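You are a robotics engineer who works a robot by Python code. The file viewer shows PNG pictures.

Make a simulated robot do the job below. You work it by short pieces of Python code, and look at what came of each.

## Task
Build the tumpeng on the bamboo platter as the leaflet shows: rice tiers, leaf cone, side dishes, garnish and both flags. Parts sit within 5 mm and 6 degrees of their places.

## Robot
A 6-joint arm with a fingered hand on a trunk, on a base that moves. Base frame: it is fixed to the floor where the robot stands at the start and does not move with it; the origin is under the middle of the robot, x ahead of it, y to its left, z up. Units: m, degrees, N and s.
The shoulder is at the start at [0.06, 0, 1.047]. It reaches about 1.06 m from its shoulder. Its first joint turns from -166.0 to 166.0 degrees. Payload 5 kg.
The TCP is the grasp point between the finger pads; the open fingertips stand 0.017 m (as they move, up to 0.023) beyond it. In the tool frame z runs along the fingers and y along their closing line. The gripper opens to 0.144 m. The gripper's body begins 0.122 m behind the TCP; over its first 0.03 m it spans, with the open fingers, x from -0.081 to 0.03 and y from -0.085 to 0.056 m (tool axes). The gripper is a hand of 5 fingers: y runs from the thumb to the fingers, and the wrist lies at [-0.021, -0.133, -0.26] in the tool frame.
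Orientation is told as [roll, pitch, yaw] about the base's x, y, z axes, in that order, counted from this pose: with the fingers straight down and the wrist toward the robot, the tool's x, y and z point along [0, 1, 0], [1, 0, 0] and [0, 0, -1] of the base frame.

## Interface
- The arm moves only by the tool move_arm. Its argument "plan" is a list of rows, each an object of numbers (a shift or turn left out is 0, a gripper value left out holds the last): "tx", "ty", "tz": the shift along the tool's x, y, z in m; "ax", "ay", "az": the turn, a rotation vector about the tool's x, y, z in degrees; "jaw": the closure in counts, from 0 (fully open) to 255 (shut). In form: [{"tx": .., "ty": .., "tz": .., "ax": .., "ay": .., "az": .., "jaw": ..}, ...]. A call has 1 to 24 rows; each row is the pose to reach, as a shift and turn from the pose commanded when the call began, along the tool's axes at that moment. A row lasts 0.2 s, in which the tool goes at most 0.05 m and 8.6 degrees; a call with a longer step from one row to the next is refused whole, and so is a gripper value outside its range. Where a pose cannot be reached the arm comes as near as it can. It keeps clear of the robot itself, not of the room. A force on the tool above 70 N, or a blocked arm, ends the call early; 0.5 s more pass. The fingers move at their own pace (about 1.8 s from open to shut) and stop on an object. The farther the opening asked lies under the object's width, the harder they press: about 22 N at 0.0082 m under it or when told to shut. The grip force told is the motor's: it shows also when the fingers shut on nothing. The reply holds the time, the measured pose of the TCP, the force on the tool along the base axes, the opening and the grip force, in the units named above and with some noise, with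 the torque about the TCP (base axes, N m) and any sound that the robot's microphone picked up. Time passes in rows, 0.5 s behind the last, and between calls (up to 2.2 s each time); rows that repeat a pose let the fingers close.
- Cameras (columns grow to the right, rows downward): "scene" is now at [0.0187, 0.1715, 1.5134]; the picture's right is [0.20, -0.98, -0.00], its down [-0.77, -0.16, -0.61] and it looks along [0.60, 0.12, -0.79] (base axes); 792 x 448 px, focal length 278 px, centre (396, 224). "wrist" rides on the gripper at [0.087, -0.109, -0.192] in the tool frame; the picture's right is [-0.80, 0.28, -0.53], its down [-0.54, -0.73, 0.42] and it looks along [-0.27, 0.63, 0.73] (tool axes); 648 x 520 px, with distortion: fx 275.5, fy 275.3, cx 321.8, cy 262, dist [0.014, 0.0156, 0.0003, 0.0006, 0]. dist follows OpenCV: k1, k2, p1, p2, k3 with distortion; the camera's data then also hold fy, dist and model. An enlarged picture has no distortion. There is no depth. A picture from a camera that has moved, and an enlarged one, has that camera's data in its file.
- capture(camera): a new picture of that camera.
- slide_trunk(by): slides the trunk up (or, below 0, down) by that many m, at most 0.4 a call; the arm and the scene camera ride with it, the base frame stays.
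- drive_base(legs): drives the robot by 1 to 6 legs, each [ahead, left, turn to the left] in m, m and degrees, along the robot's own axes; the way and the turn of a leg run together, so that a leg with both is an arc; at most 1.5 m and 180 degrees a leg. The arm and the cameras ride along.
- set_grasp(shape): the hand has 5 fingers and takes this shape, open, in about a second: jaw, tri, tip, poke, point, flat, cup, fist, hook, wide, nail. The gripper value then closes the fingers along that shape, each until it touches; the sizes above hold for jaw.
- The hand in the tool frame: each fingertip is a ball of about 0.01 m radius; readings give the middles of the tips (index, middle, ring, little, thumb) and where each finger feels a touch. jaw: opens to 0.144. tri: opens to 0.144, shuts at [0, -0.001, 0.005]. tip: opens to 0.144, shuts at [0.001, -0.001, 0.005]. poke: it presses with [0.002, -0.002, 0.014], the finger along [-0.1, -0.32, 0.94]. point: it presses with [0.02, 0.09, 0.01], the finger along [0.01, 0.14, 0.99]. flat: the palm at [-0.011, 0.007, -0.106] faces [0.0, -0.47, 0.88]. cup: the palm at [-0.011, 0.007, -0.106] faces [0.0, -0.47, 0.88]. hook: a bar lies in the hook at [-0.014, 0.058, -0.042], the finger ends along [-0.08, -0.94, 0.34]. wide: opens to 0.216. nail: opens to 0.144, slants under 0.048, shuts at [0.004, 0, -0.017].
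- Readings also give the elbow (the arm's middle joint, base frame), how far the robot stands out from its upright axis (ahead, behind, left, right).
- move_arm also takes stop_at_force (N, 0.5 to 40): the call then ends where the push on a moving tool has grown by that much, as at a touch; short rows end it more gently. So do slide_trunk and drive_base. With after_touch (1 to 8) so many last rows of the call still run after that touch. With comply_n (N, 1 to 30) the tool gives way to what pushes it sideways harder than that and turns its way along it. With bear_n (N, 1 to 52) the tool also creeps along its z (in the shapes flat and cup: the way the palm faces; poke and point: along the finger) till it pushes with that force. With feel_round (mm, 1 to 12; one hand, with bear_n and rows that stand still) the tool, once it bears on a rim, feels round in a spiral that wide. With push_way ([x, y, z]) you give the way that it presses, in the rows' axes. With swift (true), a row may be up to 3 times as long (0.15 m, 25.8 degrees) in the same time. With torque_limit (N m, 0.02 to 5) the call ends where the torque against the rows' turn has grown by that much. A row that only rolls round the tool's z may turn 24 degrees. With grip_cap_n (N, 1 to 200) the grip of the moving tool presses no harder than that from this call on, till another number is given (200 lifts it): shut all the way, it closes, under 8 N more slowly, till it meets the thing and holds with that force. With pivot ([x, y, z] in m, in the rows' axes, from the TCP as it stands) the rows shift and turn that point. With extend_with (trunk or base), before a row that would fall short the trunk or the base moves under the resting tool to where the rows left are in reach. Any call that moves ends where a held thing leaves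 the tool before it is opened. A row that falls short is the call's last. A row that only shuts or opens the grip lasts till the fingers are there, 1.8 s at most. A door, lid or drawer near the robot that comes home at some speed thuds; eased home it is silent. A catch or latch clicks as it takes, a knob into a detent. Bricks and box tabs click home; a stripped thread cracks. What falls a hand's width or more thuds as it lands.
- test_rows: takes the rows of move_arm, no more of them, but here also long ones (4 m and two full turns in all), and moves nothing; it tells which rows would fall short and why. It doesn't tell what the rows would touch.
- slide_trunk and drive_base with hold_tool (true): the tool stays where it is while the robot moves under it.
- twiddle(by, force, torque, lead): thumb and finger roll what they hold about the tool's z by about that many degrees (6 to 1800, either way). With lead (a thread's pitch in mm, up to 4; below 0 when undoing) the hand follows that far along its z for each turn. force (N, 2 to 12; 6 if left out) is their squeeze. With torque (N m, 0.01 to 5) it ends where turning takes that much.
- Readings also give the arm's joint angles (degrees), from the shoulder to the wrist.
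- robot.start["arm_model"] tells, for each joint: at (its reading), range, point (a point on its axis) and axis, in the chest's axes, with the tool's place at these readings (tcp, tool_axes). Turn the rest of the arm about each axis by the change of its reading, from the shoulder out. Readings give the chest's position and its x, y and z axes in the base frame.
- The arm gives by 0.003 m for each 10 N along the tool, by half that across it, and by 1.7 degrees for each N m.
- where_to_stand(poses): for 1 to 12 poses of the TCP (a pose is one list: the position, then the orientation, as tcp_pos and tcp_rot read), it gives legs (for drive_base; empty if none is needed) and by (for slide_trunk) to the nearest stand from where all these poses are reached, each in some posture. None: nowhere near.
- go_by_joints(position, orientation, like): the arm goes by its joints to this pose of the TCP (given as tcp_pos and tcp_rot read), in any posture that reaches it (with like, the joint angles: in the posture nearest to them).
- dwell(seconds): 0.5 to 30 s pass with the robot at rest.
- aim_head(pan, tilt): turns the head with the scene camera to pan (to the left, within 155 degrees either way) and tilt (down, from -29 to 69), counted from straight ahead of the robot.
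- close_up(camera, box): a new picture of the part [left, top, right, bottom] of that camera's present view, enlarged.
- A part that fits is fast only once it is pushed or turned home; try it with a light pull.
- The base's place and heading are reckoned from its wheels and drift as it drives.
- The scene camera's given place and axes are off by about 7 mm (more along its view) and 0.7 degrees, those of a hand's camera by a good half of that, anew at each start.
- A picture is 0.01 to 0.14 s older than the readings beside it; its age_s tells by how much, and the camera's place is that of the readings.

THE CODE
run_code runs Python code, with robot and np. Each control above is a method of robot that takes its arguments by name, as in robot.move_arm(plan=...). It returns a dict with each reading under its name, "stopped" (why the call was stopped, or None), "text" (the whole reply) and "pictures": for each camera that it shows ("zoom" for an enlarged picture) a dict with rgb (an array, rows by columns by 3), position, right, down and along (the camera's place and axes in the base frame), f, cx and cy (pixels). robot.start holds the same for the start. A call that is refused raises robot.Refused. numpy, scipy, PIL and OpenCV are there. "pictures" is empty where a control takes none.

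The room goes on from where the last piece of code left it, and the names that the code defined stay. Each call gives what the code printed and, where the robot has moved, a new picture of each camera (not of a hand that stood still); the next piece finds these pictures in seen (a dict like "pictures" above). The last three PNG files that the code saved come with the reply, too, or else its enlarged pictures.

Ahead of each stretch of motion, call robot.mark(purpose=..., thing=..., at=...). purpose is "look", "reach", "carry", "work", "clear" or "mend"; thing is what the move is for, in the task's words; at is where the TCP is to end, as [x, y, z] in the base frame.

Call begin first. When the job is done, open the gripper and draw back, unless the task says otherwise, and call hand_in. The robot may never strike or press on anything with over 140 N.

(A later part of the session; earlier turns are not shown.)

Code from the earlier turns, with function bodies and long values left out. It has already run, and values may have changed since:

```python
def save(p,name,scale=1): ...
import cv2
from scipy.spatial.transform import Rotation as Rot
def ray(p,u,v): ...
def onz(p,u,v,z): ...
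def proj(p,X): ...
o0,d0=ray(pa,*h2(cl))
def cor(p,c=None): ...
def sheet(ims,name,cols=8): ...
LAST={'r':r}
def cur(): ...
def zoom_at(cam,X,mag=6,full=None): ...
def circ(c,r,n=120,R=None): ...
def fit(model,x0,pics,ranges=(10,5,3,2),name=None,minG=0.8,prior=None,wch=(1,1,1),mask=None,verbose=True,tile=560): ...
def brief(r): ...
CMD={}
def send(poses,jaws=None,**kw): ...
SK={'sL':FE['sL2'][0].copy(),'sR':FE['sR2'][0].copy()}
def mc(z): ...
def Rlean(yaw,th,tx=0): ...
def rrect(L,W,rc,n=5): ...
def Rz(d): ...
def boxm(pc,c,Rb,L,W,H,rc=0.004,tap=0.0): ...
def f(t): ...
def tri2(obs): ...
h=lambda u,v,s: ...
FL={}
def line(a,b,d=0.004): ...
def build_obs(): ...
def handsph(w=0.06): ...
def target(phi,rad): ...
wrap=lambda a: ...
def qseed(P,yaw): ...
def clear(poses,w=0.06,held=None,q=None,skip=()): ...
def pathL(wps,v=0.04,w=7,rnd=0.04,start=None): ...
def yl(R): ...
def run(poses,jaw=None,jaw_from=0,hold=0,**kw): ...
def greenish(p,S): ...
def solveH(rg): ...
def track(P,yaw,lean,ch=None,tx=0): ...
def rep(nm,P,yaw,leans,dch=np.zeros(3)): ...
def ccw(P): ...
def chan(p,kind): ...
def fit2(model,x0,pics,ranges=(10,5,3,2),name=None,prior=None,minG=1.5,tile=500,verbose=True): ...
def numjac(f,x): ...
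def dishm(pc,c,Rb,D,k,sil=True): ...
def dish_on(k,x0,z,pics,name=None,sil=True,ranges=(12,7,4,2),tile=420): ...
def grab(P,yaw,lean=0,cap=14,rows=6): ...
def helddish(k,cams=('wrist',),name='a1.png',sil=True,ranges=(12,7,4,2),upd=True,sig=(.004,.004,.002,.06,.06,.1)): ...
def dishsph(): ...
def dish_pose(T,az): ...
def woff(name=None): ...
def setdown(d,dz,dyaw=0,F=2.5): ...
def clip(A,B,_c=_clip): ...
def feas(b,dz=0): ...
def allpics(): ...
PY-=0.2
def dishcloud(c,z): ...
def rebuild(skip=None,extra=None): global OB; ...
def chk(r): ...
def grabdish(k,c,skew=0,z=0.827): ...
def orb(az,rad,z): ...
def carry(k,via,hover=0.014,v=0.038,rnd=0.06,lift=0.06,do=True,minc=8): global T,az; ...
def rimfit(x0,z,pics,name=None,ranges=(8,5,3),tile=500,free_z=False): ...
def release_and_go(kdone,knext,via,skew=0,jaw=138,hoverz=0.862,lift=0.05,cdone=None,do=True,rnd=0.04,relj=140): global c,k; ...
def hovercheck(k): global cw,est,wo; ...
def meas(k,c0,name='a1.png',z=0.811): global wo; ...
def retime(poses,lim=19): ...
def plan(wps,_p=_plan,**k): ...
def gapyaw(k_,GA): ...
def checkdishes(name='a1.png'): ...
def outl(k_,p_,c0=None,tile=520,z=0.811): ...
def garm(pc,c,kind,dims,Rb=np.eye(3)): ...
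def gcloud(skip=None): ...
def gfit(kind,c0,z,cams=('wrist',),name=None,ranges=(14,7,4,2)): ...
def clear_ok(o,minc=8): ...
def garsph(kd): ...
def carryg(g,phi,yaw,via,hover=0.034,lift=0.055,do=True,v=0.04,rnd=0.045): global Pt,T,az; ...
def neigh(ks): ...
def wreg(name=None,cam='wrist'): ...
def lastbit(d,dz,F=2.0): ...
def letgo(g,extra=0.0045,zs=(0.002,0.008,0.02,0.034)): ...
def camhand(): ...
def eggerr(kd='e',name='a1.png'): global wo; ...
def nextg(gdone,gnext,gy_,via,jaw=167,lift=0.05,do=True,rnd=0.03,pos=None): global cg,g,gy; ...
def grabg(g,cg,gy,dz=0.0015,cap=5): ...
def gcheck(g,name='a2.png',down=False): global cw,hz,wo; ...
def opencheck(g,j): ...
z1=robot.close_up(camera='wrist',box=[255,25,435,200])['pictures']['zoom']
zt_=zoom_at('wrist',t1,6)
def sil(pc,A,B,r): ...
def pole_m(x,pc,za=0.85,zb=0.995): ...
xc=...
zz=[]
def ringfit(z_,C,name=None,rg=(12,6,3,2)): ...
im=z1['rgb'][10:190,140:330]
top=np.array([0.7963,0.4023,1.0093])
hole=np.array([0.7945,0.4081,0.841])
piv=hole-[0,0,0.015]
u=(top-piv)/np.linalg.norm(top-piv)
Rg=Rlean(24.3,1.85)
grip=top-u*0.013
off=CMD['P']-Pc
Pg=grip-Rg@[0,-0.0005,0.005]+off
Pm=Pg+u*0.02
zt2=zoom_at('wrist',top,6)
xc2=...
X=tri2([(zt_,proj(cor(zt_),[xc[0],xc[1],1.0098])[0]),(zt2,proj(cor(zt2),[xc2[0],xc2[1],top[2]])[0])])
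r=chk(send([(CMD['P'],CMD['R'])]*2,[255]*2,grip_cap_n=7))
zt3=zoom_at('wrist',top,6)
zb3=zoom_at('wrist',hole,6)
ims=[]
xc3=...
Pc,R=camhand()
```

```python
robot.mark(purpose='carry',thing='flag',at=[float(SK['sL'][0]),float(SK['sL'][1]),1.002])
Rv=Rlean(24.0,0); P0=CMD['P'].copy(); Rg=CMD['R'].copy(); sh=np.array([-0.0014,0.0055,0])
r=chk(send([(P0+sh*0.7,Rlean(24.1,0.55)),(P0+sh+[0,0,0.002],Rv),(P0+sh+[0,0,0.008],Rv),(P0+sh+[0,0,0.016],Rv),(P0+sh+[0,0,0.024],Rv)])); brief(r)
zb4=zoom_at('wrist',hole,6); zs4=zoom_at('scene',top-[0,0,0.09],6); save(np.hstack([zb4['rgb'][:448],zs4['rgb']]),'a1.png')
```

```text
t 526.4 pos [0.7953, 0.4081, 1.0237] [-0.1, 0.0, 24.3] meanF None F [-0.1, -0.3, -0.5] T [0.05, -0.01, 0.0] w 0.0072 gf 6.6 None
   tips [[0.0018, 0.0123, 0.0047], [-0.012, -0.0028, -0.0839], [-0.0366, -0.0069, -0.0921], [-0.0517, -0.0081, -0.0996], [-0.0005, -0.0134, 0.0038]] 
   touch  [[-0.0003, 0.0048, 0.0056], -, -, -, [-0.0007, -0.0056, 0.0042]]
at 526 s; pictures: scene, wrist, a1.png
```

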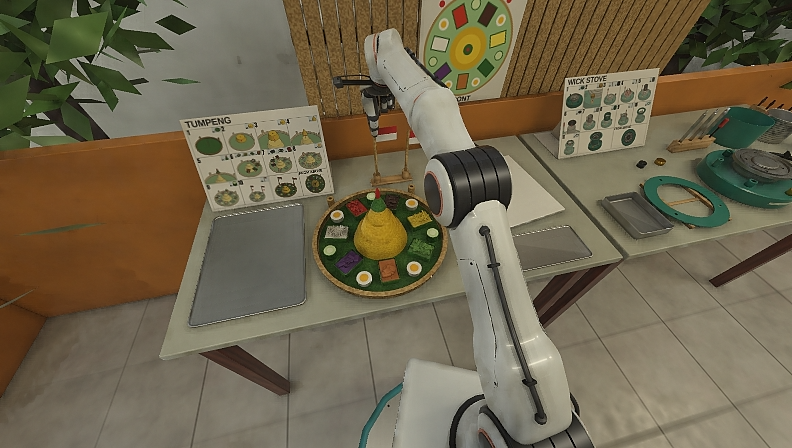

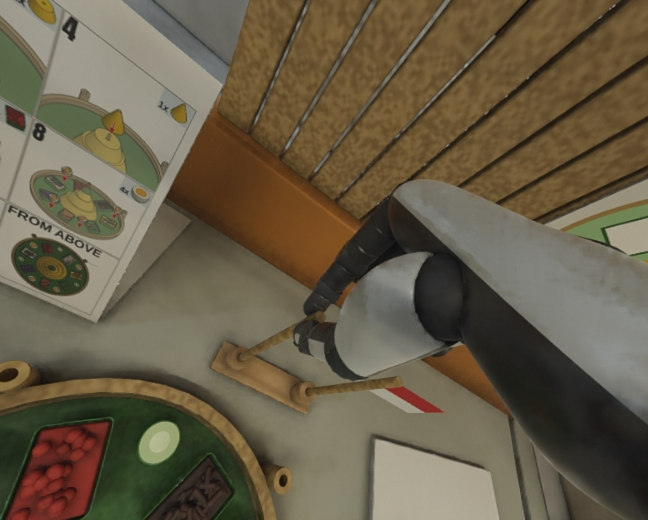

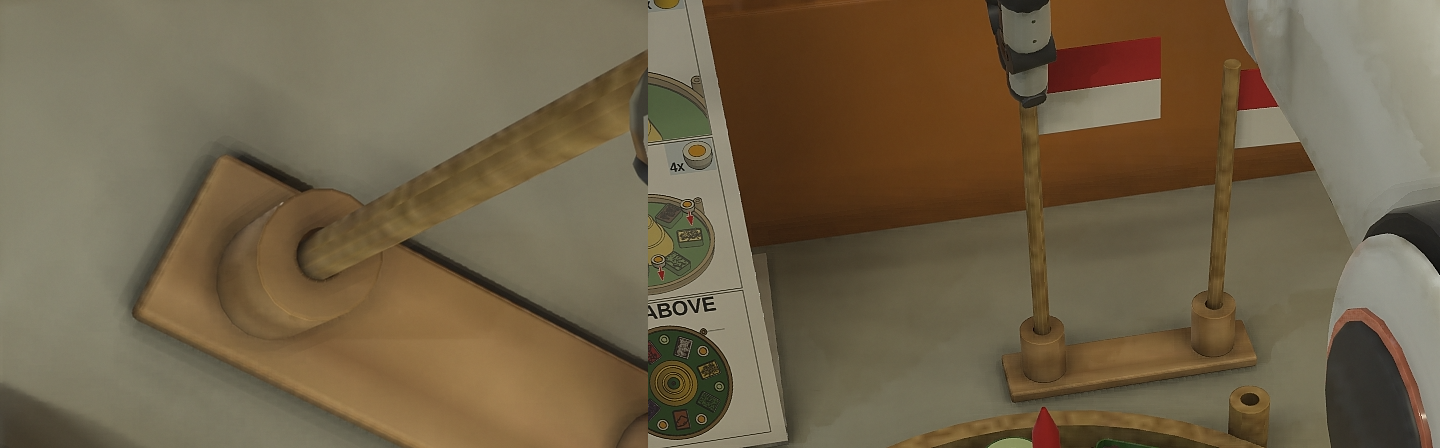

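```python
FL1={k:FL.pop(k) for k in ('top1',)}; rebuild(extra=gcloud())
ZG=P0[2]; offc=(P0+sh)[:2]-hole[:2]; print('cmd - hole',offc)
Pa=np.r_[SK['sL'][:2]+offc,ZG+0.058]; Rv=Rlean(23.7,0)
held=np.array([[0,0,z_,0.005] for z_ in np.arange(0,0.197,0.007)]+[[-x_,0,z_,0.002] for x_ in np.arange(0.01,0.077,0.008) for z_ in (0,0.025,0.05)])
ps_=[(CMD['P']+[0,0,0.010],CMD['R'])]+plan([(CMD['P']+[0,0,0.044],24,0),(Pa+[0,0,0.006],23.7,0),(Pa,23.7,0)],v=0.03,rnd=0.012)
o,q=clear(ps_[2:],w=0.01,held=held); print(o,q.round()); print(np.array([p_[0] for p_ in ps_]).round(4))
```

```text
cmd - hole [ 0.0007 -0.0006]
{'n': 9, 'ik': 0.0, 'dq': 8, 'm5': 60, 'tump': 141, 'rim': 12, 'flag2': 43, 'leaflet': 79, 'dishes': 50, 'garnish': 51} [-45.  34.  61. -32.  60.  12.]
[[0.7952 0.4075 1.0353]
 [0.7952 0.4075 1.0398]
 [0.7916 0.4102 1.0674]
 [0.7685 0.4274 1.0686]
 [0.7453 0.4448 1.0681]
 [0.722  0.4622 1.0675]
 [0.6988 0.4796 1.0669]
 [0.6755 0.497  1.0663]
 [0.6523 0.5144 1.0658]
 [0.6372 0.5257 1.065 ]
 [0.6335 0.5285 1.0593]]
at 526 s; pictures: none, as the robot has not moved
```

```python
ps2=[(CMD['P']+[0,0,0.010],CMD['R']),(CMD['P']+[0,0,0.026],CMD['R'])]+ps_[2:]
r=chk(run(ps2,hold=2)); brief(r)
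Bp=np.r_[SK['sL'][:2],0.86]
zw=zoom_at('wrist',Bp,6); zs=zoom_at('scene',Bp+[0,0,0.03],6); save(zw['rgb'],'a1.png'); save(zs['rgb'],'a2.png')
```

```text
t 529.2 pos [0.6329, 0.5287, 1.0594] [0.3, 0.2, 24.1] meanF  [0.25, -0.12, -0.23] F [-0.3, 0.4, 0.2] T [0.0, -0.03, 0.03] w 0.0072 gf 6.7 None
   tips [[0.0014, 0.013, 0.0055], [-0.012, -0.0028, -0.0839], [-0.0366, -0.0069, -0.0921], [-0.0517, -0.0081, -0.0996], [-0.0005, -0.0134, 0.0038]] 
   touch  [[0.0001, 0.0049, 0.0046], -, -, -, [-0.001, -0.0051, 0.003]]
at 529 s; pictures: scene, wrist, a1.png, a2.png
```

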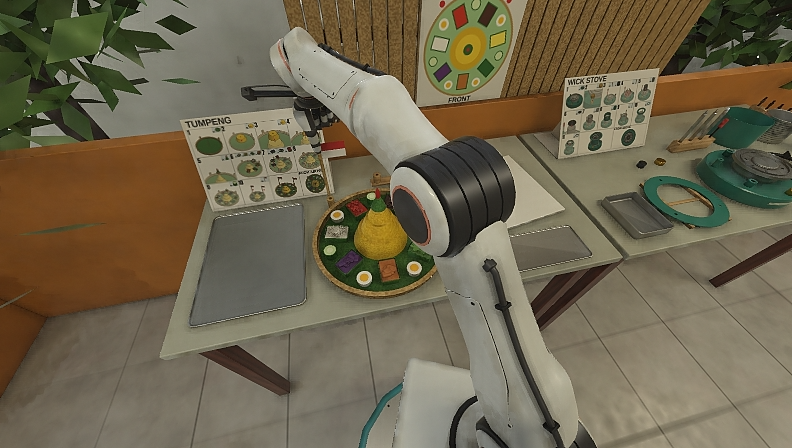

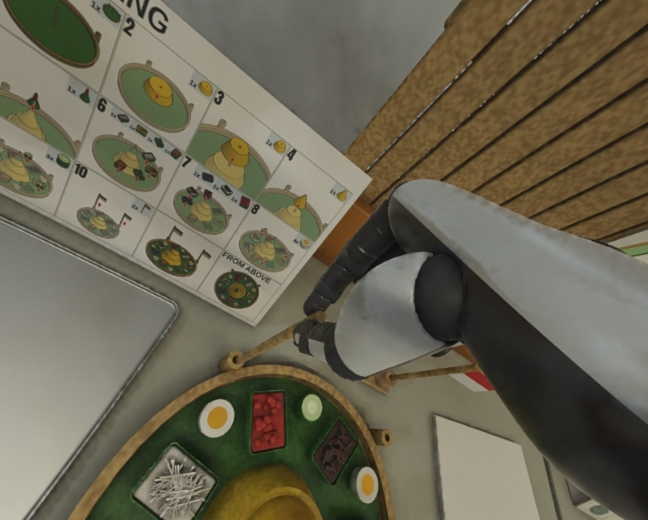

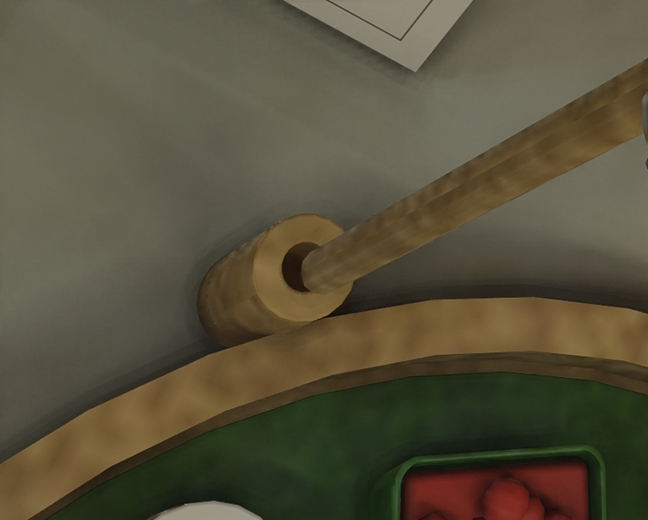

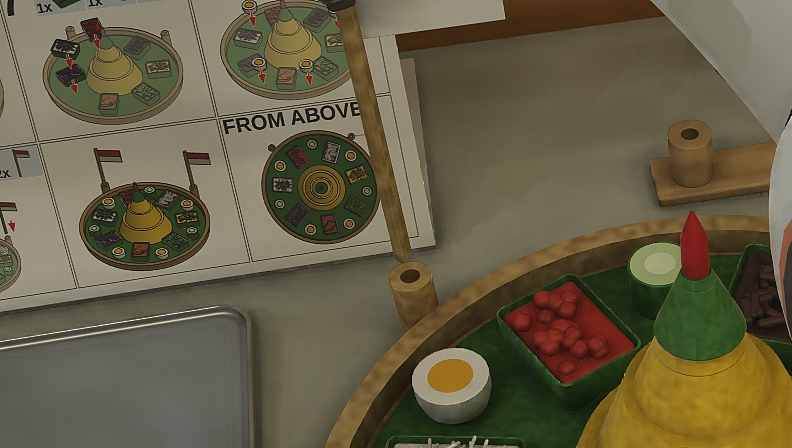

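```python
def crop(p,X,hw=50,sc=6):
    uv=proj(cor(p),X)[0]; M=np.array([[sc,0,-(uv[0]-hw)*sc],[0,sc,-(uv[1]-hw)*sc]],float)
    return cv2.warpAffine(p['rgb'],M,(2*hw*sc,2*hw*sc),flags=cv2.INTER_CUBIC)
def avgzoom(cam,X,mag=6,n=4):
    full=robot.capture(camera=cam)['pictures'][cam]; ps=[zoom_at(cam,X,mag,full) for _ in range(n)]
    p=dict(ps[0]); p['rgb']=np.mean([q['rgb'] for q in ps],0).round().astype('u1'); return p
zw=avgzoom('wrist',Bp); zs=avgzoom('scene',Bp)
save(np.hstack([crop(zw,Bp,60,6),crop(zs,Bp,36,10)]),'a1.png')
```

```text
at 529 s; pictures: a1.png
```

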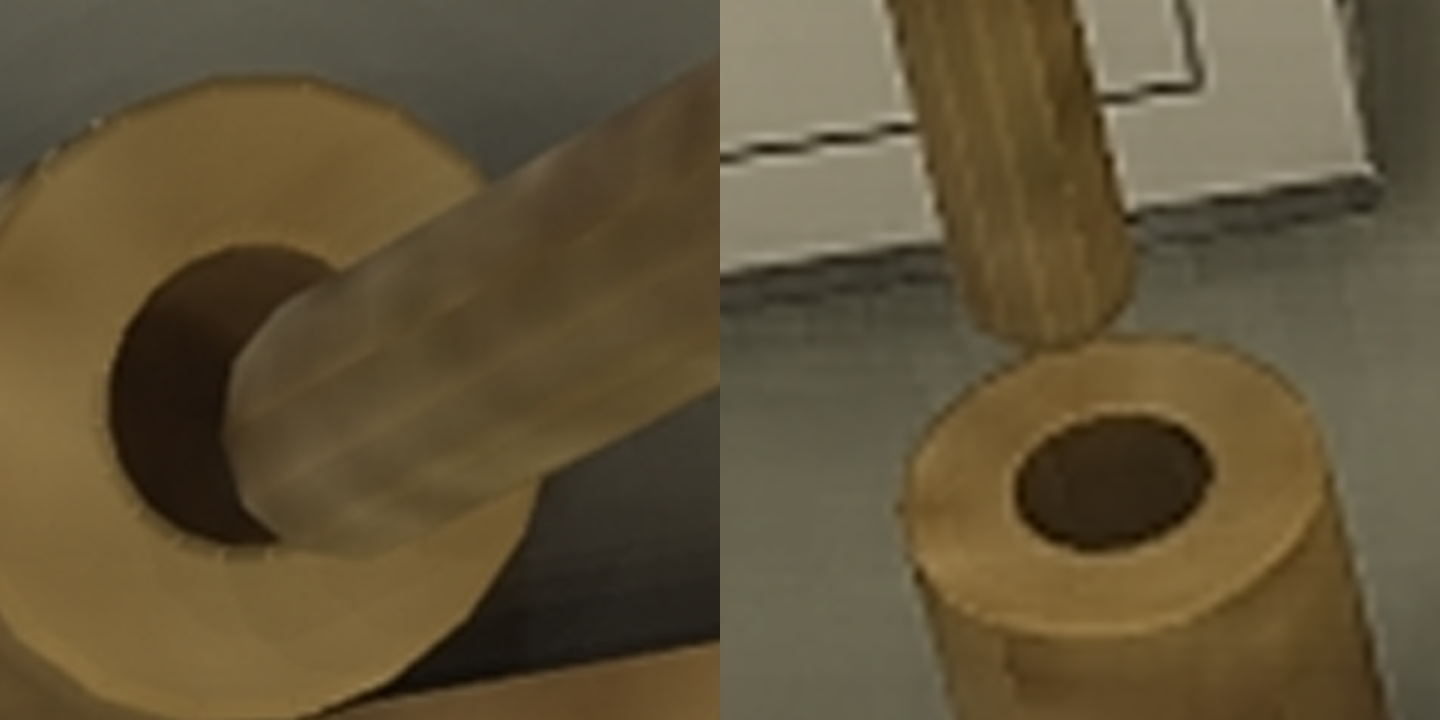

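```python
RP=0.00493
def isscene(pc): return pc['position'][2]>1.42
def footm(pc,B,u,L=0.05,r=RP):
    """silhouette of the lower pole and the near arc of its foot"""
    u=np.array(u,float)/np.linalg.norm(u); d=B-pc['position']; d=d-u*(d@u); d/=np.linalg.norm(d); n=np.cross(d,u)
    a=np.radians(np.linspace(-85,85,35)); arc=B+r*(np.sin(a)[:,None]*n-np.cos(a)[:,None]*d)
    return sil(pc,B+u*0.001,B+u*L,r)+[(proj(pc,arc),False)]
def polemask(pc,B,u,marg=0.0012):
    a,b=proj(pc,np.array([B,B+np.array(u)*0.08])); s=pc['f']/((B-pc['position'])@pc['along'])*(RP+marg)*1.08
    def m(p,S):
        t=np.clip(((S-a)@(b-a))/((b-a)@(b-a)),0,1); return np.linalg.norm(S-(a+t[:,None]*(b-a)),axis=1)>s
    return m
PM={}
def polemeas(k,d0,cams=('wrist','scene'),dz=None,name='a1.png',u0=(0,0),rg=(7,4,2),L=0.05):
    C0=SK[k]; pics=[avgzoom(cm,C0+[0,0,0.012],6,3) for cm in cams]; ims=[]; CC={}
    for cm,p_ in zip(cams,pics):
        pc=cor(p_); c=PM.get((k,cm),C0[:2]).copy()
        for it in range(2):
            mk=polemask(pc,np.r_[c,C0[2]]+d0,[*u0,1])
            c=fit(lambda x,pc:[(proj(pc,circ([x[0],x[1],C0[2]],r_,60)),True) for r_ in (0.00552,0.01193)],c,[p_],ranges=(8,5,3) if it==0 and cm=='wrist' else (4,2),mask=mk,name=ims if it else None,tile=400,verbose=False)
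        CC[cm]=np.r_[c,C0[2]]; PM[(k,cm)]=c
    x0=np.r_[d0,u0]
    pri=lambda x:np.r_[(x[2]-dz)/0.00002 if dz is not None else 0,(x[3:]-x0[3:])/(0.03 if len(cams)>1 else 0.003)]
    x=fit(lambda x,pc:footm(pc,CC['scene' if isscene(pc) else 'wrist']+x[:3],[x[3],x[4],1],L),x0,pics,ranges=rg,name=ims,tile=400,prior=pri,verbose=False)
    sheet(ims,name,len(ims)); print('ring-map mm',{c_:((v_-C0)[:2]*1000).round(1) for c_,v_ in CC.items()},'foot-hole mm',(x[:3]*1000).round(2),'lean deg',np.degrees(x[3:]).round(2))
    PM['pics']=pics; PM['CC']=CC; return x[:3],x[3:]
d_,u_=polemeas('sL',np.array([0,0,0.015]))
d_,u_=polemeas('sL',d_,u0=u_,rg=(3,2))
```

```text
ring-map mm {'wrist': array([-0.7,  0.8]), 'scene': array([-0.2, -0.4])} foot-hole mm [-1.6  -0.02 16.51] lean deg [ 0.97 -0.61]
ring-map mm {'wrist': array([-0.7,  0.8]), 'scene': array([-0.2, -0.4])} foot-hole mm [-1.26  0.23 16.06] lean deg [ 0.36 -0.96]
at 529 s; pictures: a1.png
```

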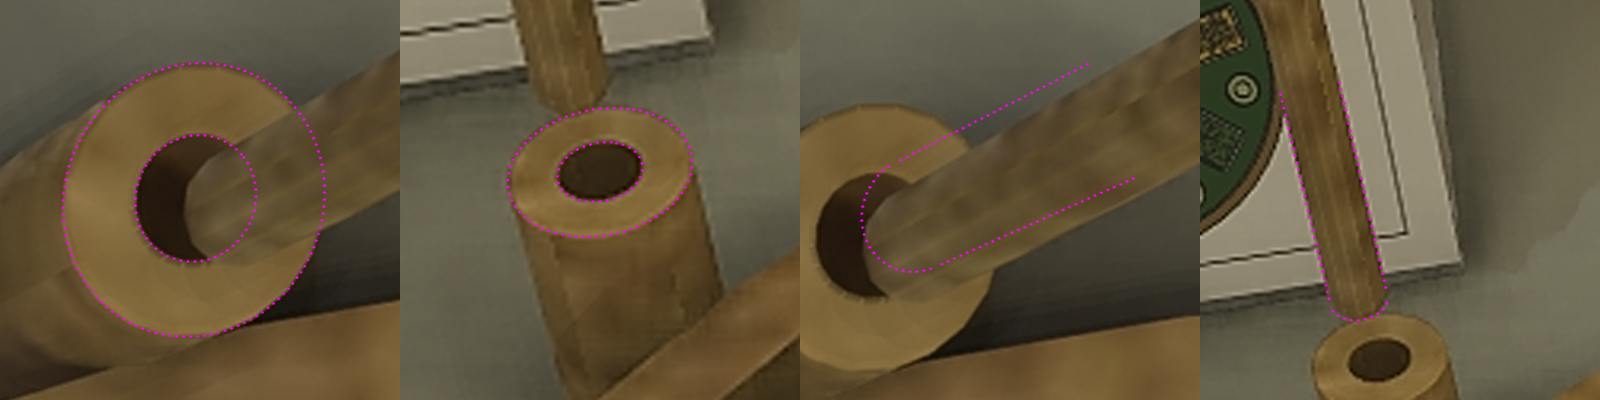

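```python
def dfrom(uvs):
    A=[];b=[]
    for p_,uv in zip(PM['pics'],uvs):
        pc=cor(p_); v=ray(pc,*uv); v=v/np.linalg.norm(v); Q=np.eye(3)-np.outer(v,v); A.append(Q); b.append(Q@(pc['position']-PM['CC']['scene' if isscene(pc) else 'wrist']))
    return np.linalg.lstsq(np.vstack(A),np.concatenate(b),rcond=None)[0]
Xw=onz(cor(zw),*(proj(cor(zw),Bp)[0]-60+np.array([372,412])/6),0.866); Xs=onz(cor(zs),*(proj(cor(zs),Bp)[0]-36+np.array([1049-720,293])/10),0.866)
d0=dfrom([proj(cor(PM['pics'][0]),Xw)[0],proj(cor(PM['pics'][1]),Xs)[0]]); print(d0)
d_,u_=polemeas('sL',d0,rg=(5,3,2))
d_,u_=polemeas('sL',d_,u0=u_,rg=(3,2),L=0.11)
```

```text
Traceback (most recent call last):
  File "code204", line 7, in <module>
    d0=dfrom([proj(cor(PM['pics'][0]),Xw)[0],proj(cor(PM['pics'][1]),Xs)[0]]); print(d0)
  File "code204", line 4, in dfrom
    pc=cor(p_); v=ray(pc,*uv); v=v/np.linalg.norm(v); Q=np.eye(3)-np.outer(v,v); A.append(Q); b.append(Q@(pc['position']-PM['CC']['scene' if isscene(pc) else 'wrist']))
                                                        ~~~~~~~~~^~~~~~~~~~~~~~
ValueError: operands could not be broadcast together with shapes (3,3) (6,6)
at 529 s; pictures: none, as the robot has not moved
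```

```python
def dfrom(uvs):
    A=[];b=[]
    for p_,uv in zip(PM['pics'],uvs):
        pc=cor(p_); v=onz(pc,uv[0],uv[1],0.85)-pc['position']; v=v/np.linalg.norm(v); Q=np.eye(3)-np.outer(v,v); A.append(Q); b.append(Q@(pc['position']-PM['CC']['scene' if isscene(pc) else 'wrist']))
    return np.linalg.lstsq(np.vstack(A),np.concatenate(b),rcond=None)[0]
d0=dfrom([proj(cor(PM['pics'][0]),Xw)[0],proj(cor(PM['pics'][1]),Xs)[0]]); print(d0)
d_,u_=polemeas('sL',d0,rg=(5,3,2))
d_,u_=polemeas('sL',d_,u0=u_,rg=(3,2),L=0.11)
```

```text
[-0.0037 -0.0014  0.0195]
ring-map mm {'wrist': array([-0.7,  0.8]), 'scene': array([-0.2, -0.4])} foot-hole mm [-3.98 -1.58 20.02] lean deg [ 1.37 -0.02]
ring-map mm {'wrist': array([-0.7,  0.8]), 'scene': array([-0.2, -0.4])} foot-hole mm [-4.14 -1.6  20.34] lean deg [1.8  0.01]
at 529 s; pictures: a1.png
```

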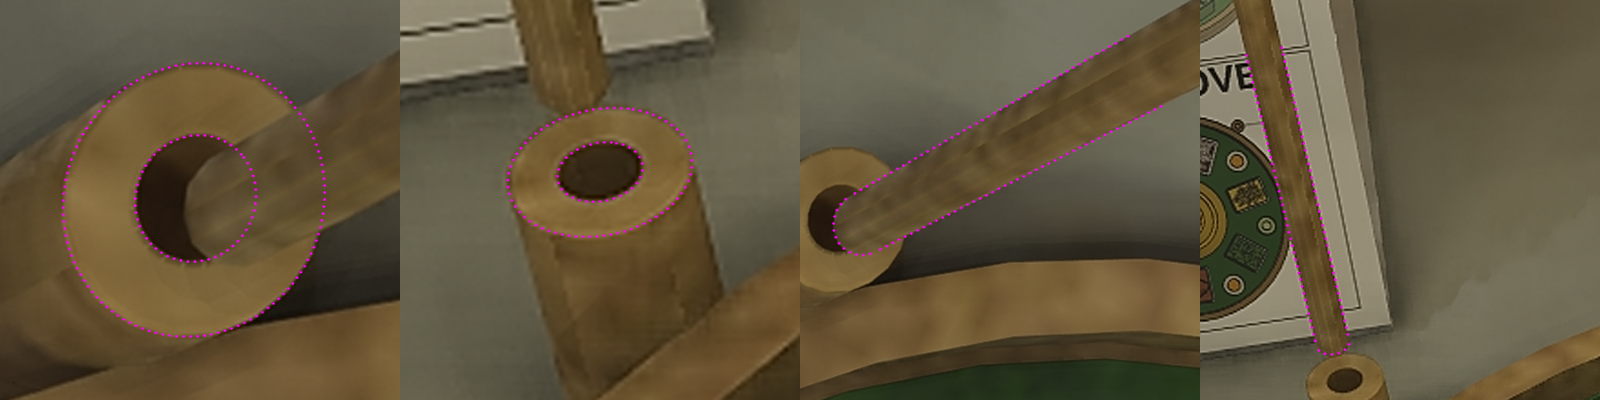

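```python
Pc,R=camhand(); foot=PM['CC']['wrist']+d_; pin=Pc+R@[-0.0005,0,0.0045]
uu=(pin-foot)/np.linalg.norm(pin-foot); print('foot in tool',R.T@(foot-Pc),'lean',np.degrees(uu[:2]),Pc,yl(R))
def clothm(pc,foot,u,azd,L=0.2,r0=0.005,w=0.07,t0=0.008,h=0.05):
    u=np.array(u,float)/np.linalg.norm(u); e=np.array([np.cos(np.radians(azd)),np.sin(np.radians(azd)),0]); e-=u*(e@u); e/=np.linalg.norm(e)
    f=lambda a,b:foot+u*(L-t0-b)+e*a
    return [(proj(pc,np.array([f(r0+0.015,b),f(r0+w-0.002,b)])),False) for b in (0,h/2,h)]+[(proj(pc,np.array([f(r0+w,0.002),f(r0+w,h-0.002)])),False)]
def clothmeas(foot,u,az0=-66,name='a1.png'):
    p_=avgzoom('scene',foot+np.array(u)*0.167+0.035*np.array([np.cos(np.radians(az0)),np.sin(np.radians(az0)),0]),6,2)
    x=fit(lambda x,pc:clothm(pc,foot,u,x[0],L=x[1],w=x[2]),[az0,0.2,0.07],[p_],ranges=(12,7,4,2),name=name,tile=600,verbose=False); print('cloth az',round(x[0],1),'want',round(PY-90,1),'L,w',x[1:].round(4)); return x
xcl=clothmeas(PM['CC']['scene']+d_,uu)
```

```text
foot in tool [ 0.0007 -0.0044  0.1873] lean [1.7214 0.0328] [0.6333 0.5288 1.0577] (np.float64(24.099999999999998), np.float64(0.30000182768039263))
cloth az -64.5 want -66.3 L,w [0.2006 0.0702]
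at 529 s; pictures: a1.png
```

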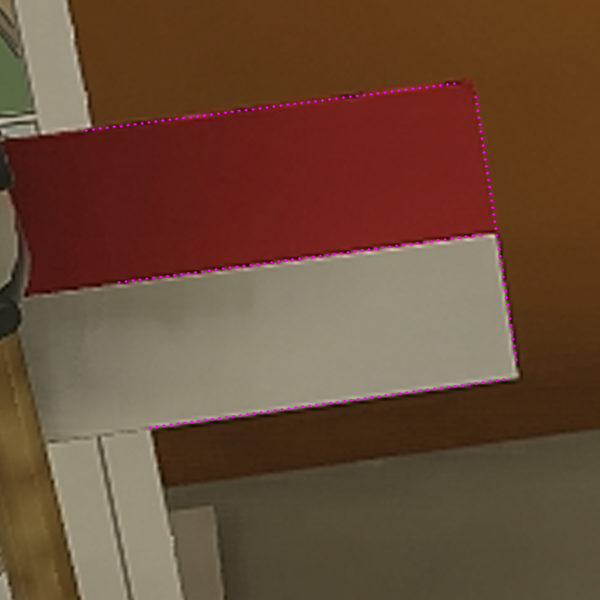

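```python
def upright(d,u,h,dyaw=0,steps=(0.45,0.85,1),gain=1.0,hold=1):
    Pc,R=camhand(); ft=CMD['P']+(PM['CC']['wrist']+d-Pc)
    ax=np.cross(u,[0,0,1.]); rv=ax+np.array([0,0,np.radians(dyaw)]); tr=np.array([-d[0]*gain,-d[1]*gain,h-d[2]]); ps=[]
    for s in steps:
        Rc=Rot.from_rotvec(rv*s).as_matrix(); ps.append((ft+tr*s+Rc@(CMD['P']-ft),Rc@CMD['R']))
    r=chk(send(ps+[ps[-1]]*hold)); brief(r); return r
def polelean(d):
    Pc,R=camhand(); foot=PM['CC']['wrist']+d; pin=Pc+R@[-0.0005,0,0.0045]; uu=(pin-foot)/np.linalg.norm(pin-foot)
    print('foot in tool',(R.T@(foot-Pc)*1000).round(2),'lean',np.degrees(uu[:2]).round(2)); return uu
r=upright(d_,uu,0.0045,-1.5)
d_,u_=polemeas('sL',np.array([0,0,0.0045]),rg=(9,5,3,2)); d_,u_=polemeas('sL',d_,u0=u_,rg=(3,2),L=0.04); uu=polelean(d_)
save(np.hstack([crop(PM['pics'][0],SK['sL'],60,6),crop(PM['pics'][1],SK['sL'],36,10)]),'a2.png')
```

```text
t 530.1 pos [0.6322, 0.5301, 1.0435] [-0.4, -1.7, 22.2] meanF None F [-0.7, 0.0, 0.2] T [0.0, 0.0, 0.01] w 0.0072 gf 7.2 None
   tips [[0.0014, 0.013, 0.0055], [-0.012, -0.0028, -0.0839], [-0.0366, -0.0069, -0.0921], [-0.0517, -0.0081, -0.0996], [-0.0005, -0.0134, 0.0038]] 
   touch  [[-0.0002, 0.0057, 0.0049], -, -, -, [-0.0005, -0.005, 0.0037]]
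ring-map mm {'wrist': array([0.1, 0.6]), 'scene': array([-0.3, -0.4])} foot-hole mm [1.2  1.15 4.53] lean deg [-0.16 -0.04]
ring-map mm {'wrist': array([0.1, 0.6]), 'scene': array([-0.3, -0.4])} foot-hole mm [1.21 1.17 4.56] lean deg [-0.15 -0.05]
foot in tool [ -0.08  -4.61 188.32] lean [-0.35  0.15]
at 530 s; pictures: scene, wrist, a1.png, a2.png
```

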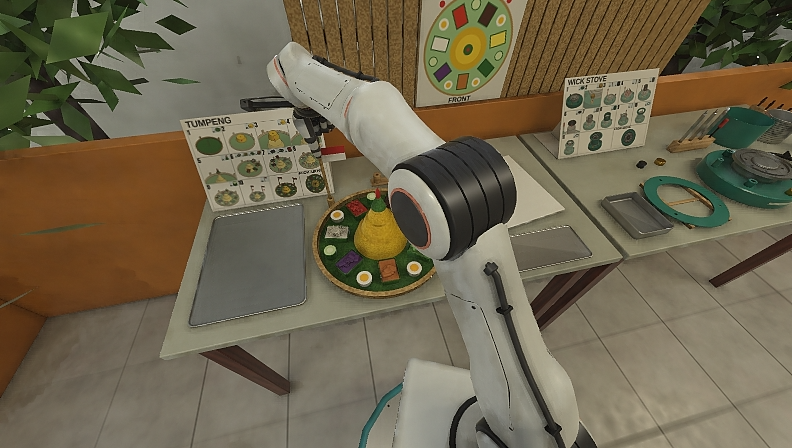

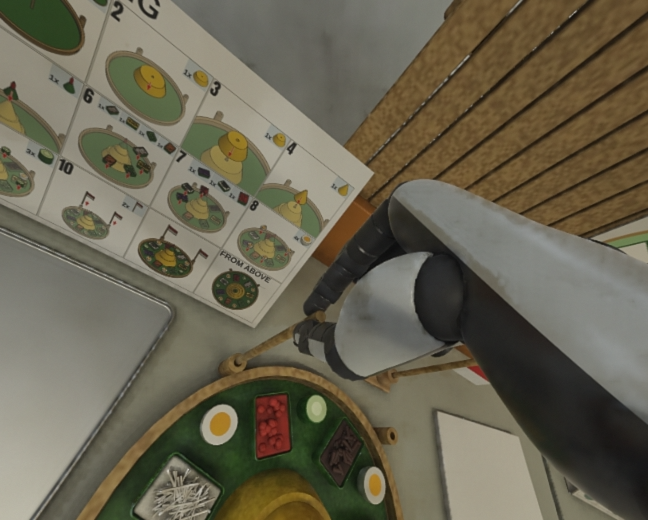

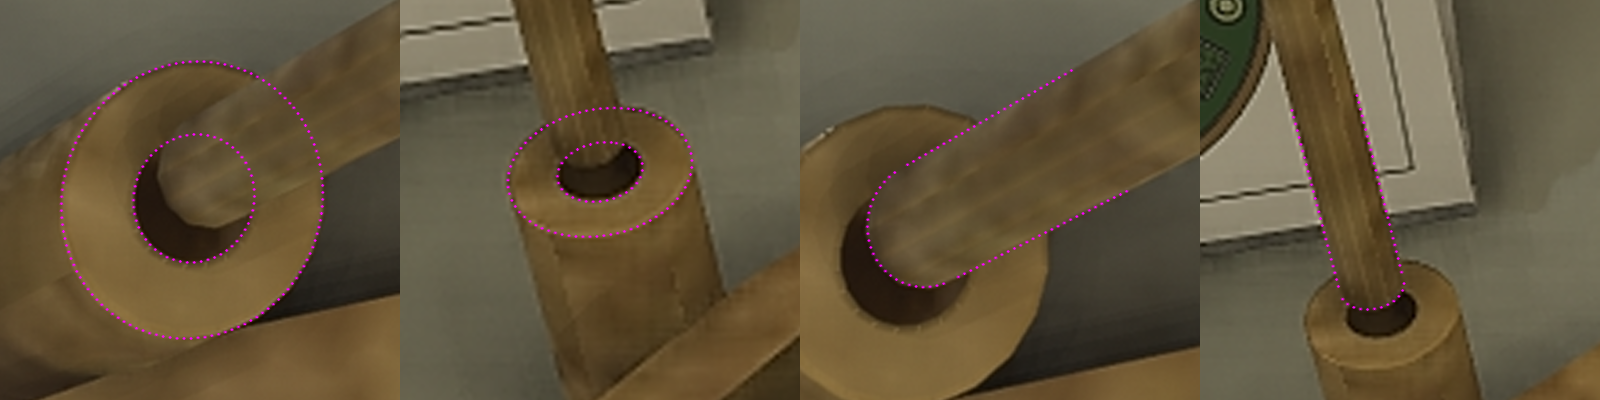

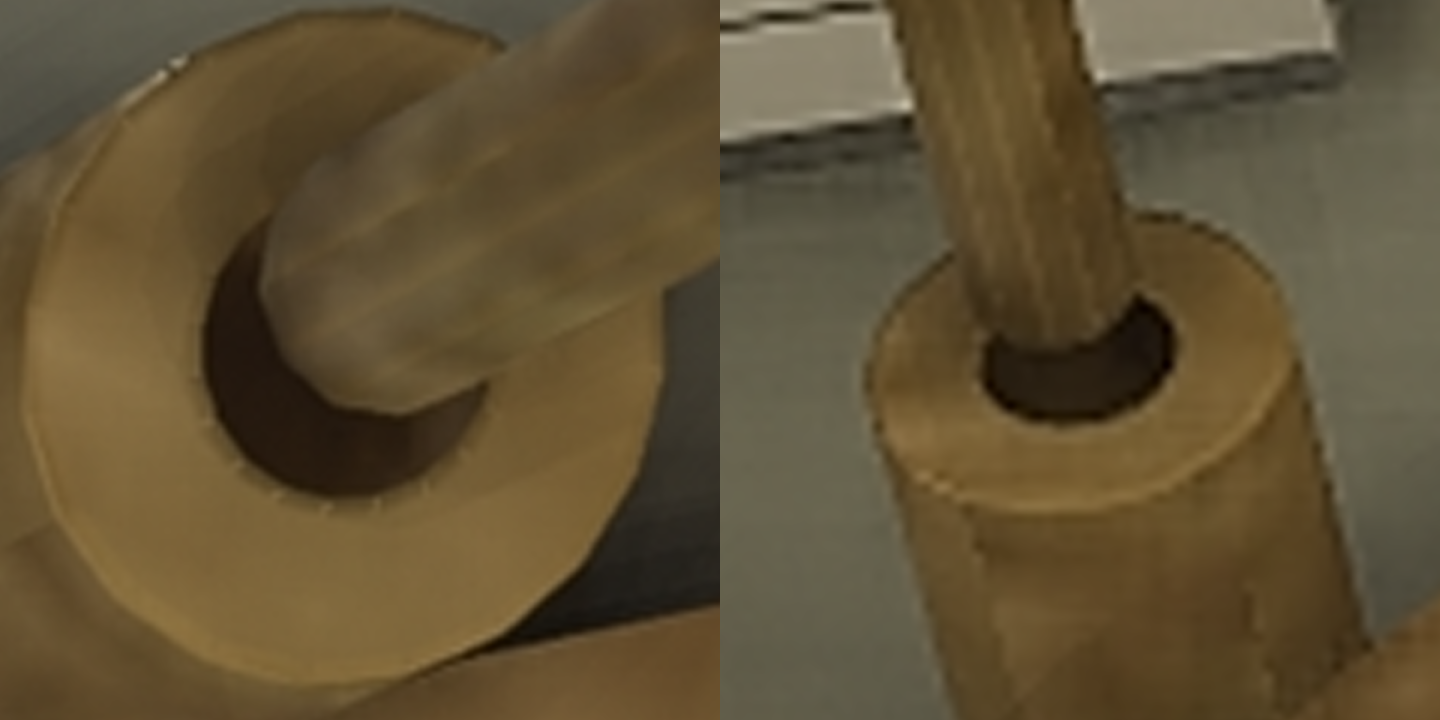

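```python
r=upright(d_,np.array([0,0,1.]),0.0022,0,steps=(1,),hold=1)
d_,u_=polemeas('sL',np.array([0,0,0.0022]),rg=(7,5,3,2)); d_,u_=polemeas('sL',d_,u0=u_,rg=(3,2),L=0.04); uu=polelean(d_)
save(np.hstack([crop(PM['pics'][0],SK['sL'],60,6),crop(PM['pics'][1],SK['sL'],36,10)]),'a2.png')
```

```text
t 530.6 pos [0.6303, 0.5307, 1.041] [-0.4, -1.6, 22.2] meanF None F [-0.2, -0.2, 0.1] T [-0.01, -0.04, -0.04] w 0.0072 gf 7.1 None
   tips [[0.0014, 0.013, 0.0055], [-0.012, -0.0028, -0.0839], [-0.0366, -0.0069, -0.0921], [-0.0517, -0.0081, -0.0996], [-0.0005, -0.0134, 0.0038]] 
   touch  [[0.0, 0.0047, 0.0053], -, -, -, [-0.0016, -0.0048, 0.0035]]
ring-map mm {'wrist': array([0.7, 0.8]), 'scene': array([-0.5, -0.5])} foot-hole mm [-0.93 -0.48  0.4 ] lean deg [ 0.07 -0.16]
ring-map mm {'wrist': array([0.7, 0.8]), 'scene': array([-0.6, -0.6])} foot-hole mm [-0.99 -0.5   0.56] lean deg [ 0.19 -0.1 ]
foot in tool [  0.47  -4.39 189.82] lean [-0.26  0.  ]
at 531 s; pictures: scene, wrist, a1.png, a2.png
```

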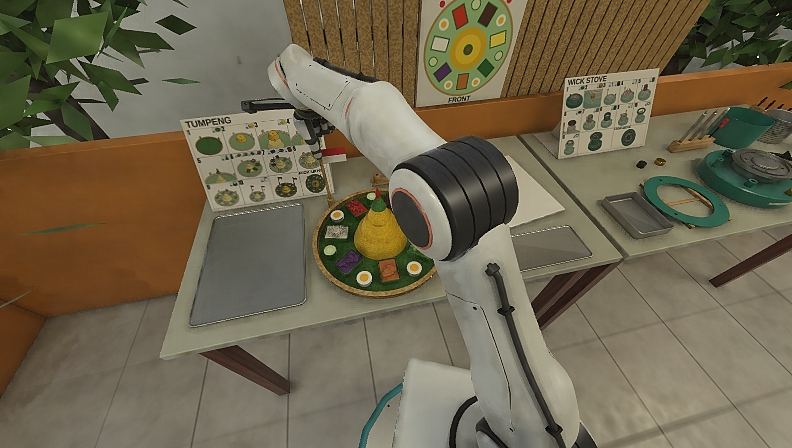

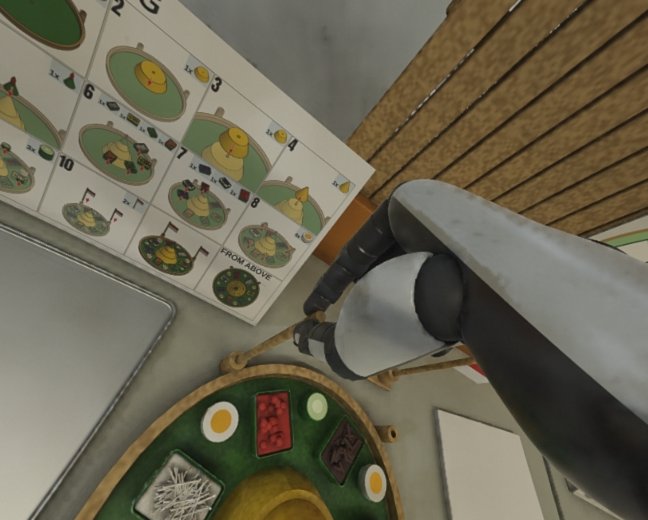

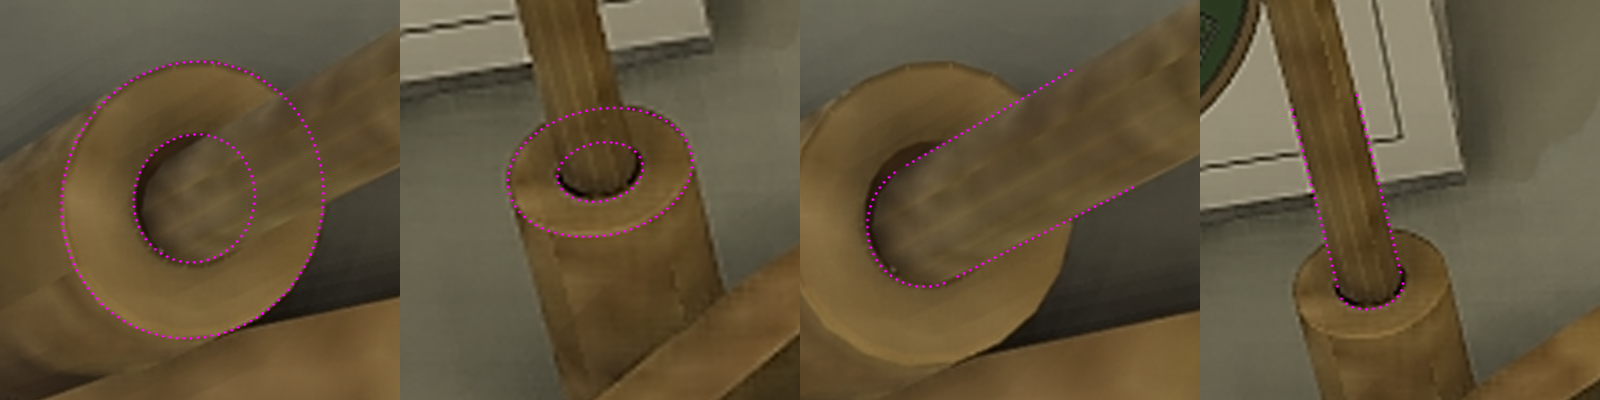

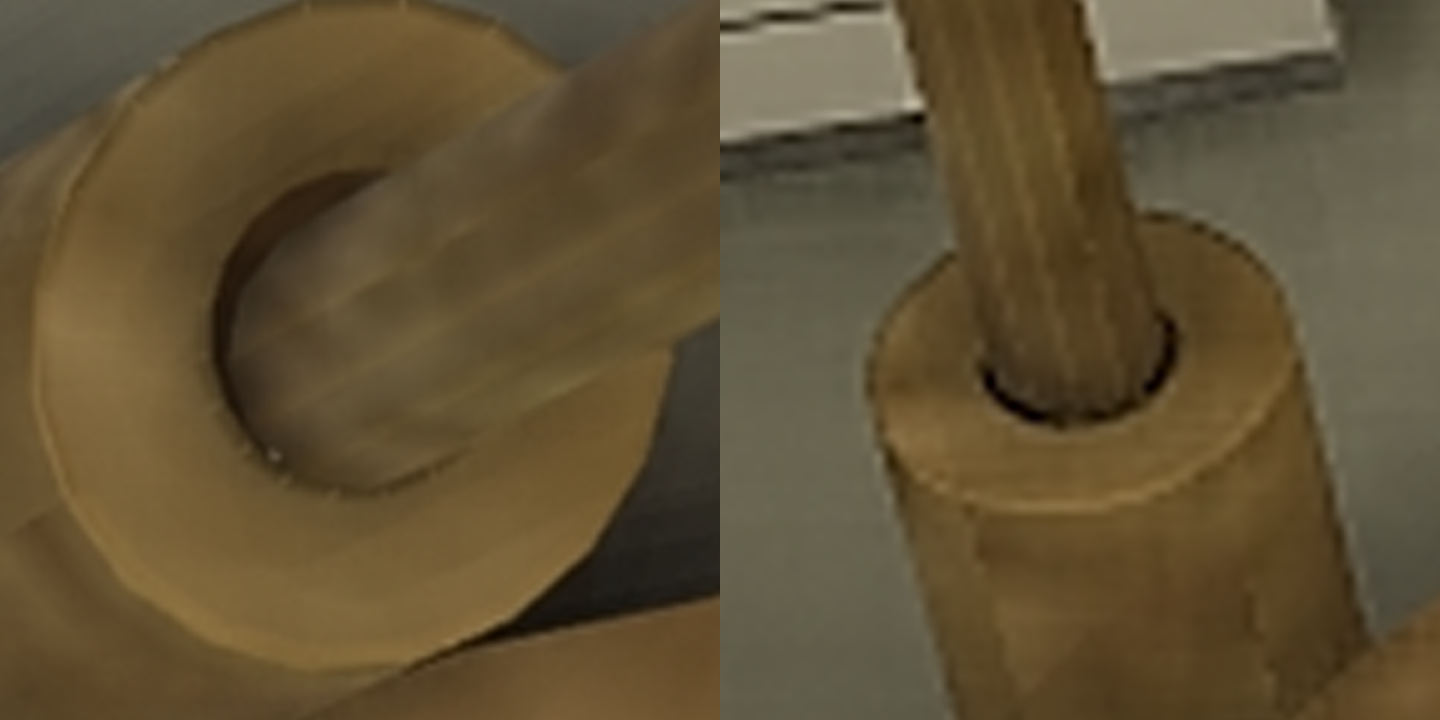

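```python
def nudge(dxyz,k,d0,n=2):
    global d_,u_,uu
    Pn=CMD['P']+np.array(dxyz); P0_=CMD['P'].copy()
    r=chk(send([(P0_+(Pn-P0_)*(i+1)/n,CMD['R']) for i in range(n)])); print(r['t'],r['tcp_pos'],r['tcp_rot'],r['force'])
    d_,u_=polemeas(k,np.array(d0),rg=(5,3,2),cams=PM.get('cams',('wrist','scene')),dz=PM.get('dz')); d_,u_=polemeas(k,d_,u0=u_,rg=(2,2),L=0.04,cams=PM.get('cams',('wrist','scene')),dz=PM.get('dz')); uu=polelean(d_)
    save(np.hstack([crop(p_,SK[k],36,10) if isscene(p_) else crop(p_,SK[k],60,6) for p_ in PM['pics']]),'a2.png')
nudge([0.0008,0.0004,0.0002],'sL',[0,0,0.0013])
```

```text
531.5 [0.6301, 0.5319, 1.041] [-0.5, -1.6, 22.2] [-0.9, -0.4, -0.6]
ring-map mm {'wrist': array([-0.6, -0.4]), 'scene': array([-0.4, -0.5])} foot-hole mm [ 0.55  0.72 -1.12] lean deg [-0.06 -0.06]
ring-map mm {'wrist': array([-0.6, -0.4]), 'scene': array([-0.4, -0.5])} foot-hole mm [ 0.76  0.71 -1.37] lean deg [-0.37 -0.02]
foot in tool [  0.03  -4.16 191.42] lean [-0.43  0.19]
at 531 s; pictures: scene, wrist, a1.png, a2.png
```

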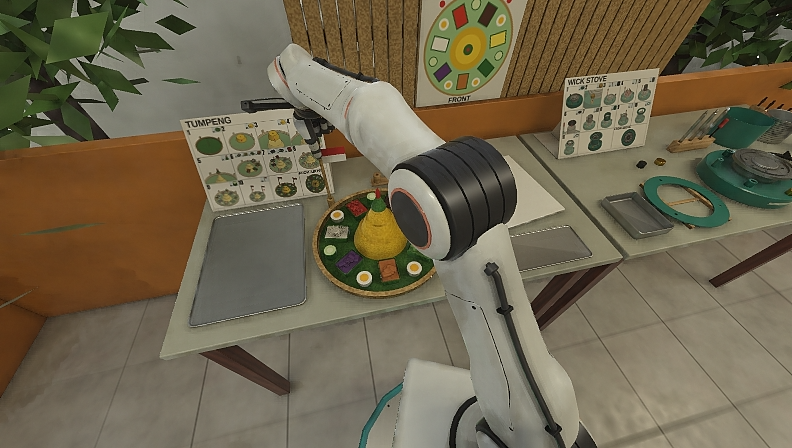

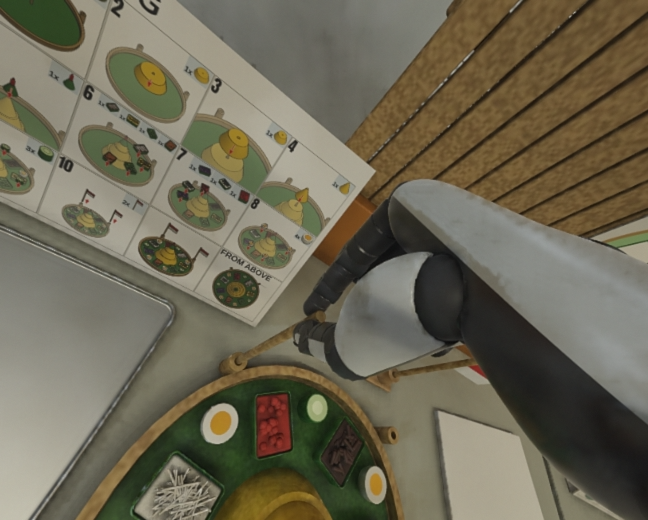

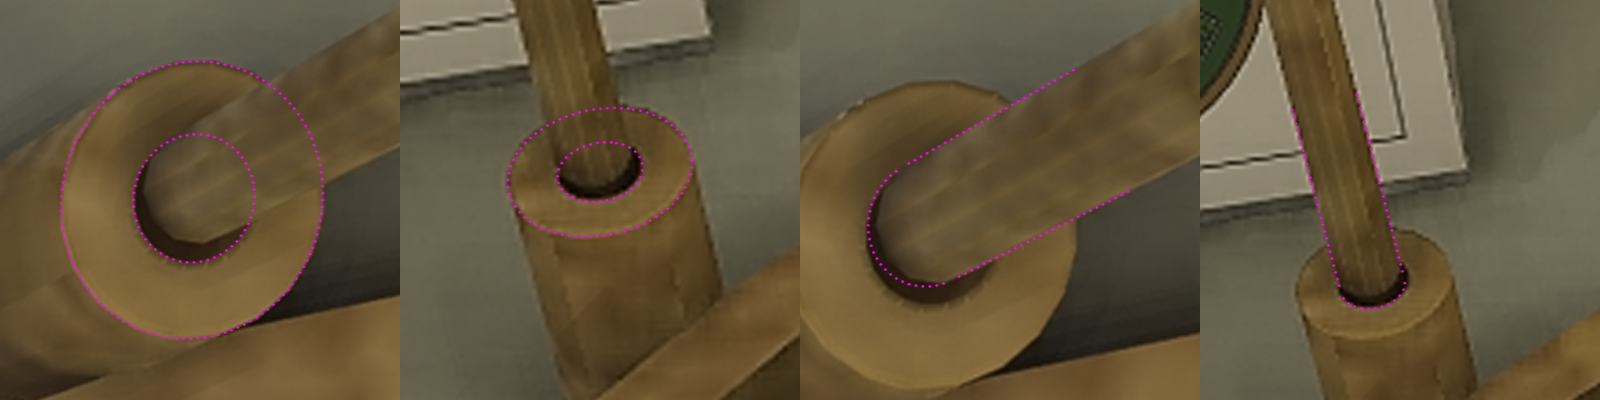

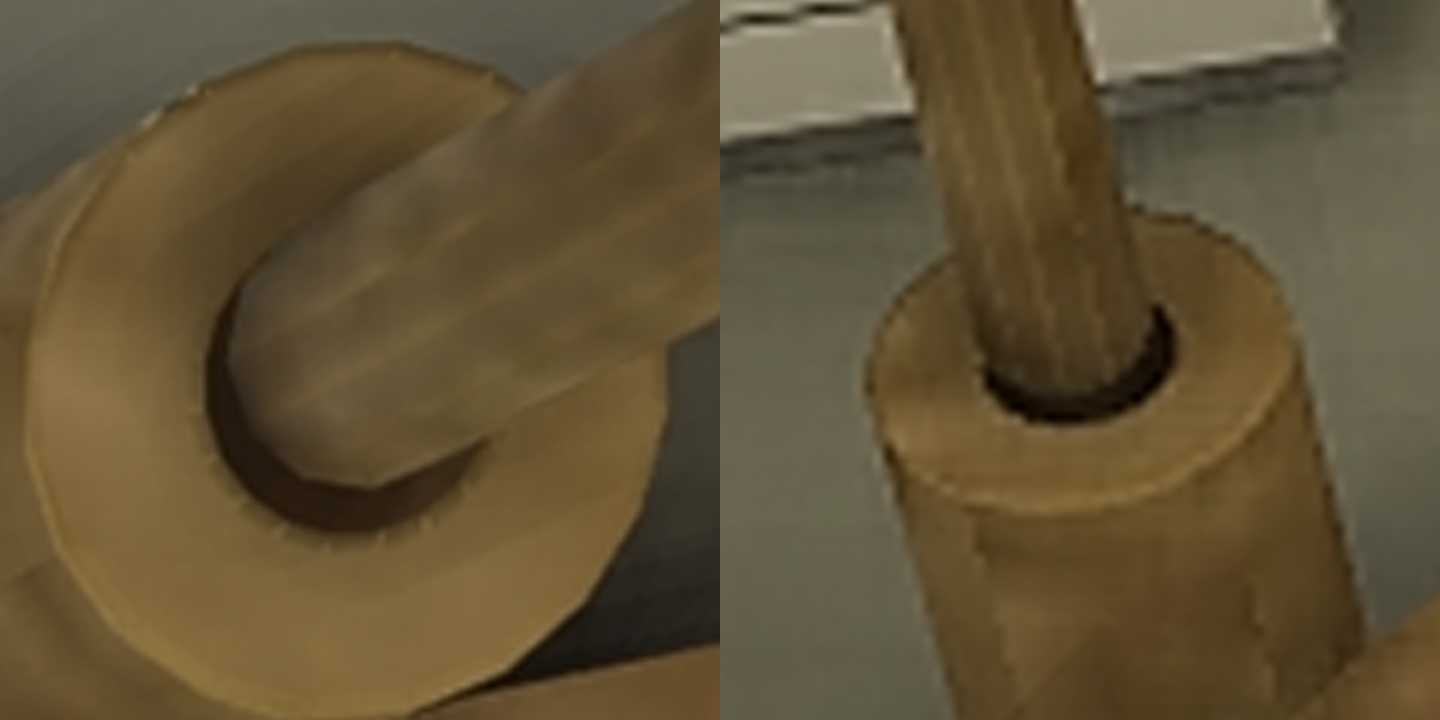

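```python
def remeas(k,d0):
    global d_,u_,uu
    kw=dict(cams=PM.get('cams',('wrist','scene')),dz=PM.get('dz'))
    d_,u_=polemeas(k,np.array(d0),rg=(2,1.5,1.5),L=0.04,**kw); uu=polelean(d_)
    save(np.hstack([crop(p_,SK[k],36,10) if isscene(p_) else crop(p_,SK[k],60,6) for p_ in PM['pics']]),'a2.png')
remeas('sL',[0.0006,0.0006,0.0011])
r=robot.dwell(seconds=1.0); LAST['r']=r; print(r['t'],r['tcp_pos'],r['tcp_rot'],r['mean force'])
remeas('sL',d_)
```

```text
ring-map mm {'wrist': array([-0.6, -0.4]), 'scene': array([-0.4, -0.5])} foot-hole mm [0.47 0.74 1.64] lean deg [ 0.04 -0.05]
foot in tool [  0.14  -4.31 188.4 ] lean [-0.35  0.18]
532.5 [0.6301, 0.5318, 1.041] [-0.4, -1.6, 22.2] [-0.27, -0.08, -0.08]
ring-map mm {'wrist': array([-0.5, -0.1]), 'scene': array([-0.4, -0.4])} foot-hole mm [0.41 0.42 1.96] lean deg [ 0.03 -0.05]
foot in tool [ -0.5   -4.28 187.93] lean [-0.39  0.27]
at 532 s; pictures: scene, wrist, a1.png, a2.png
```

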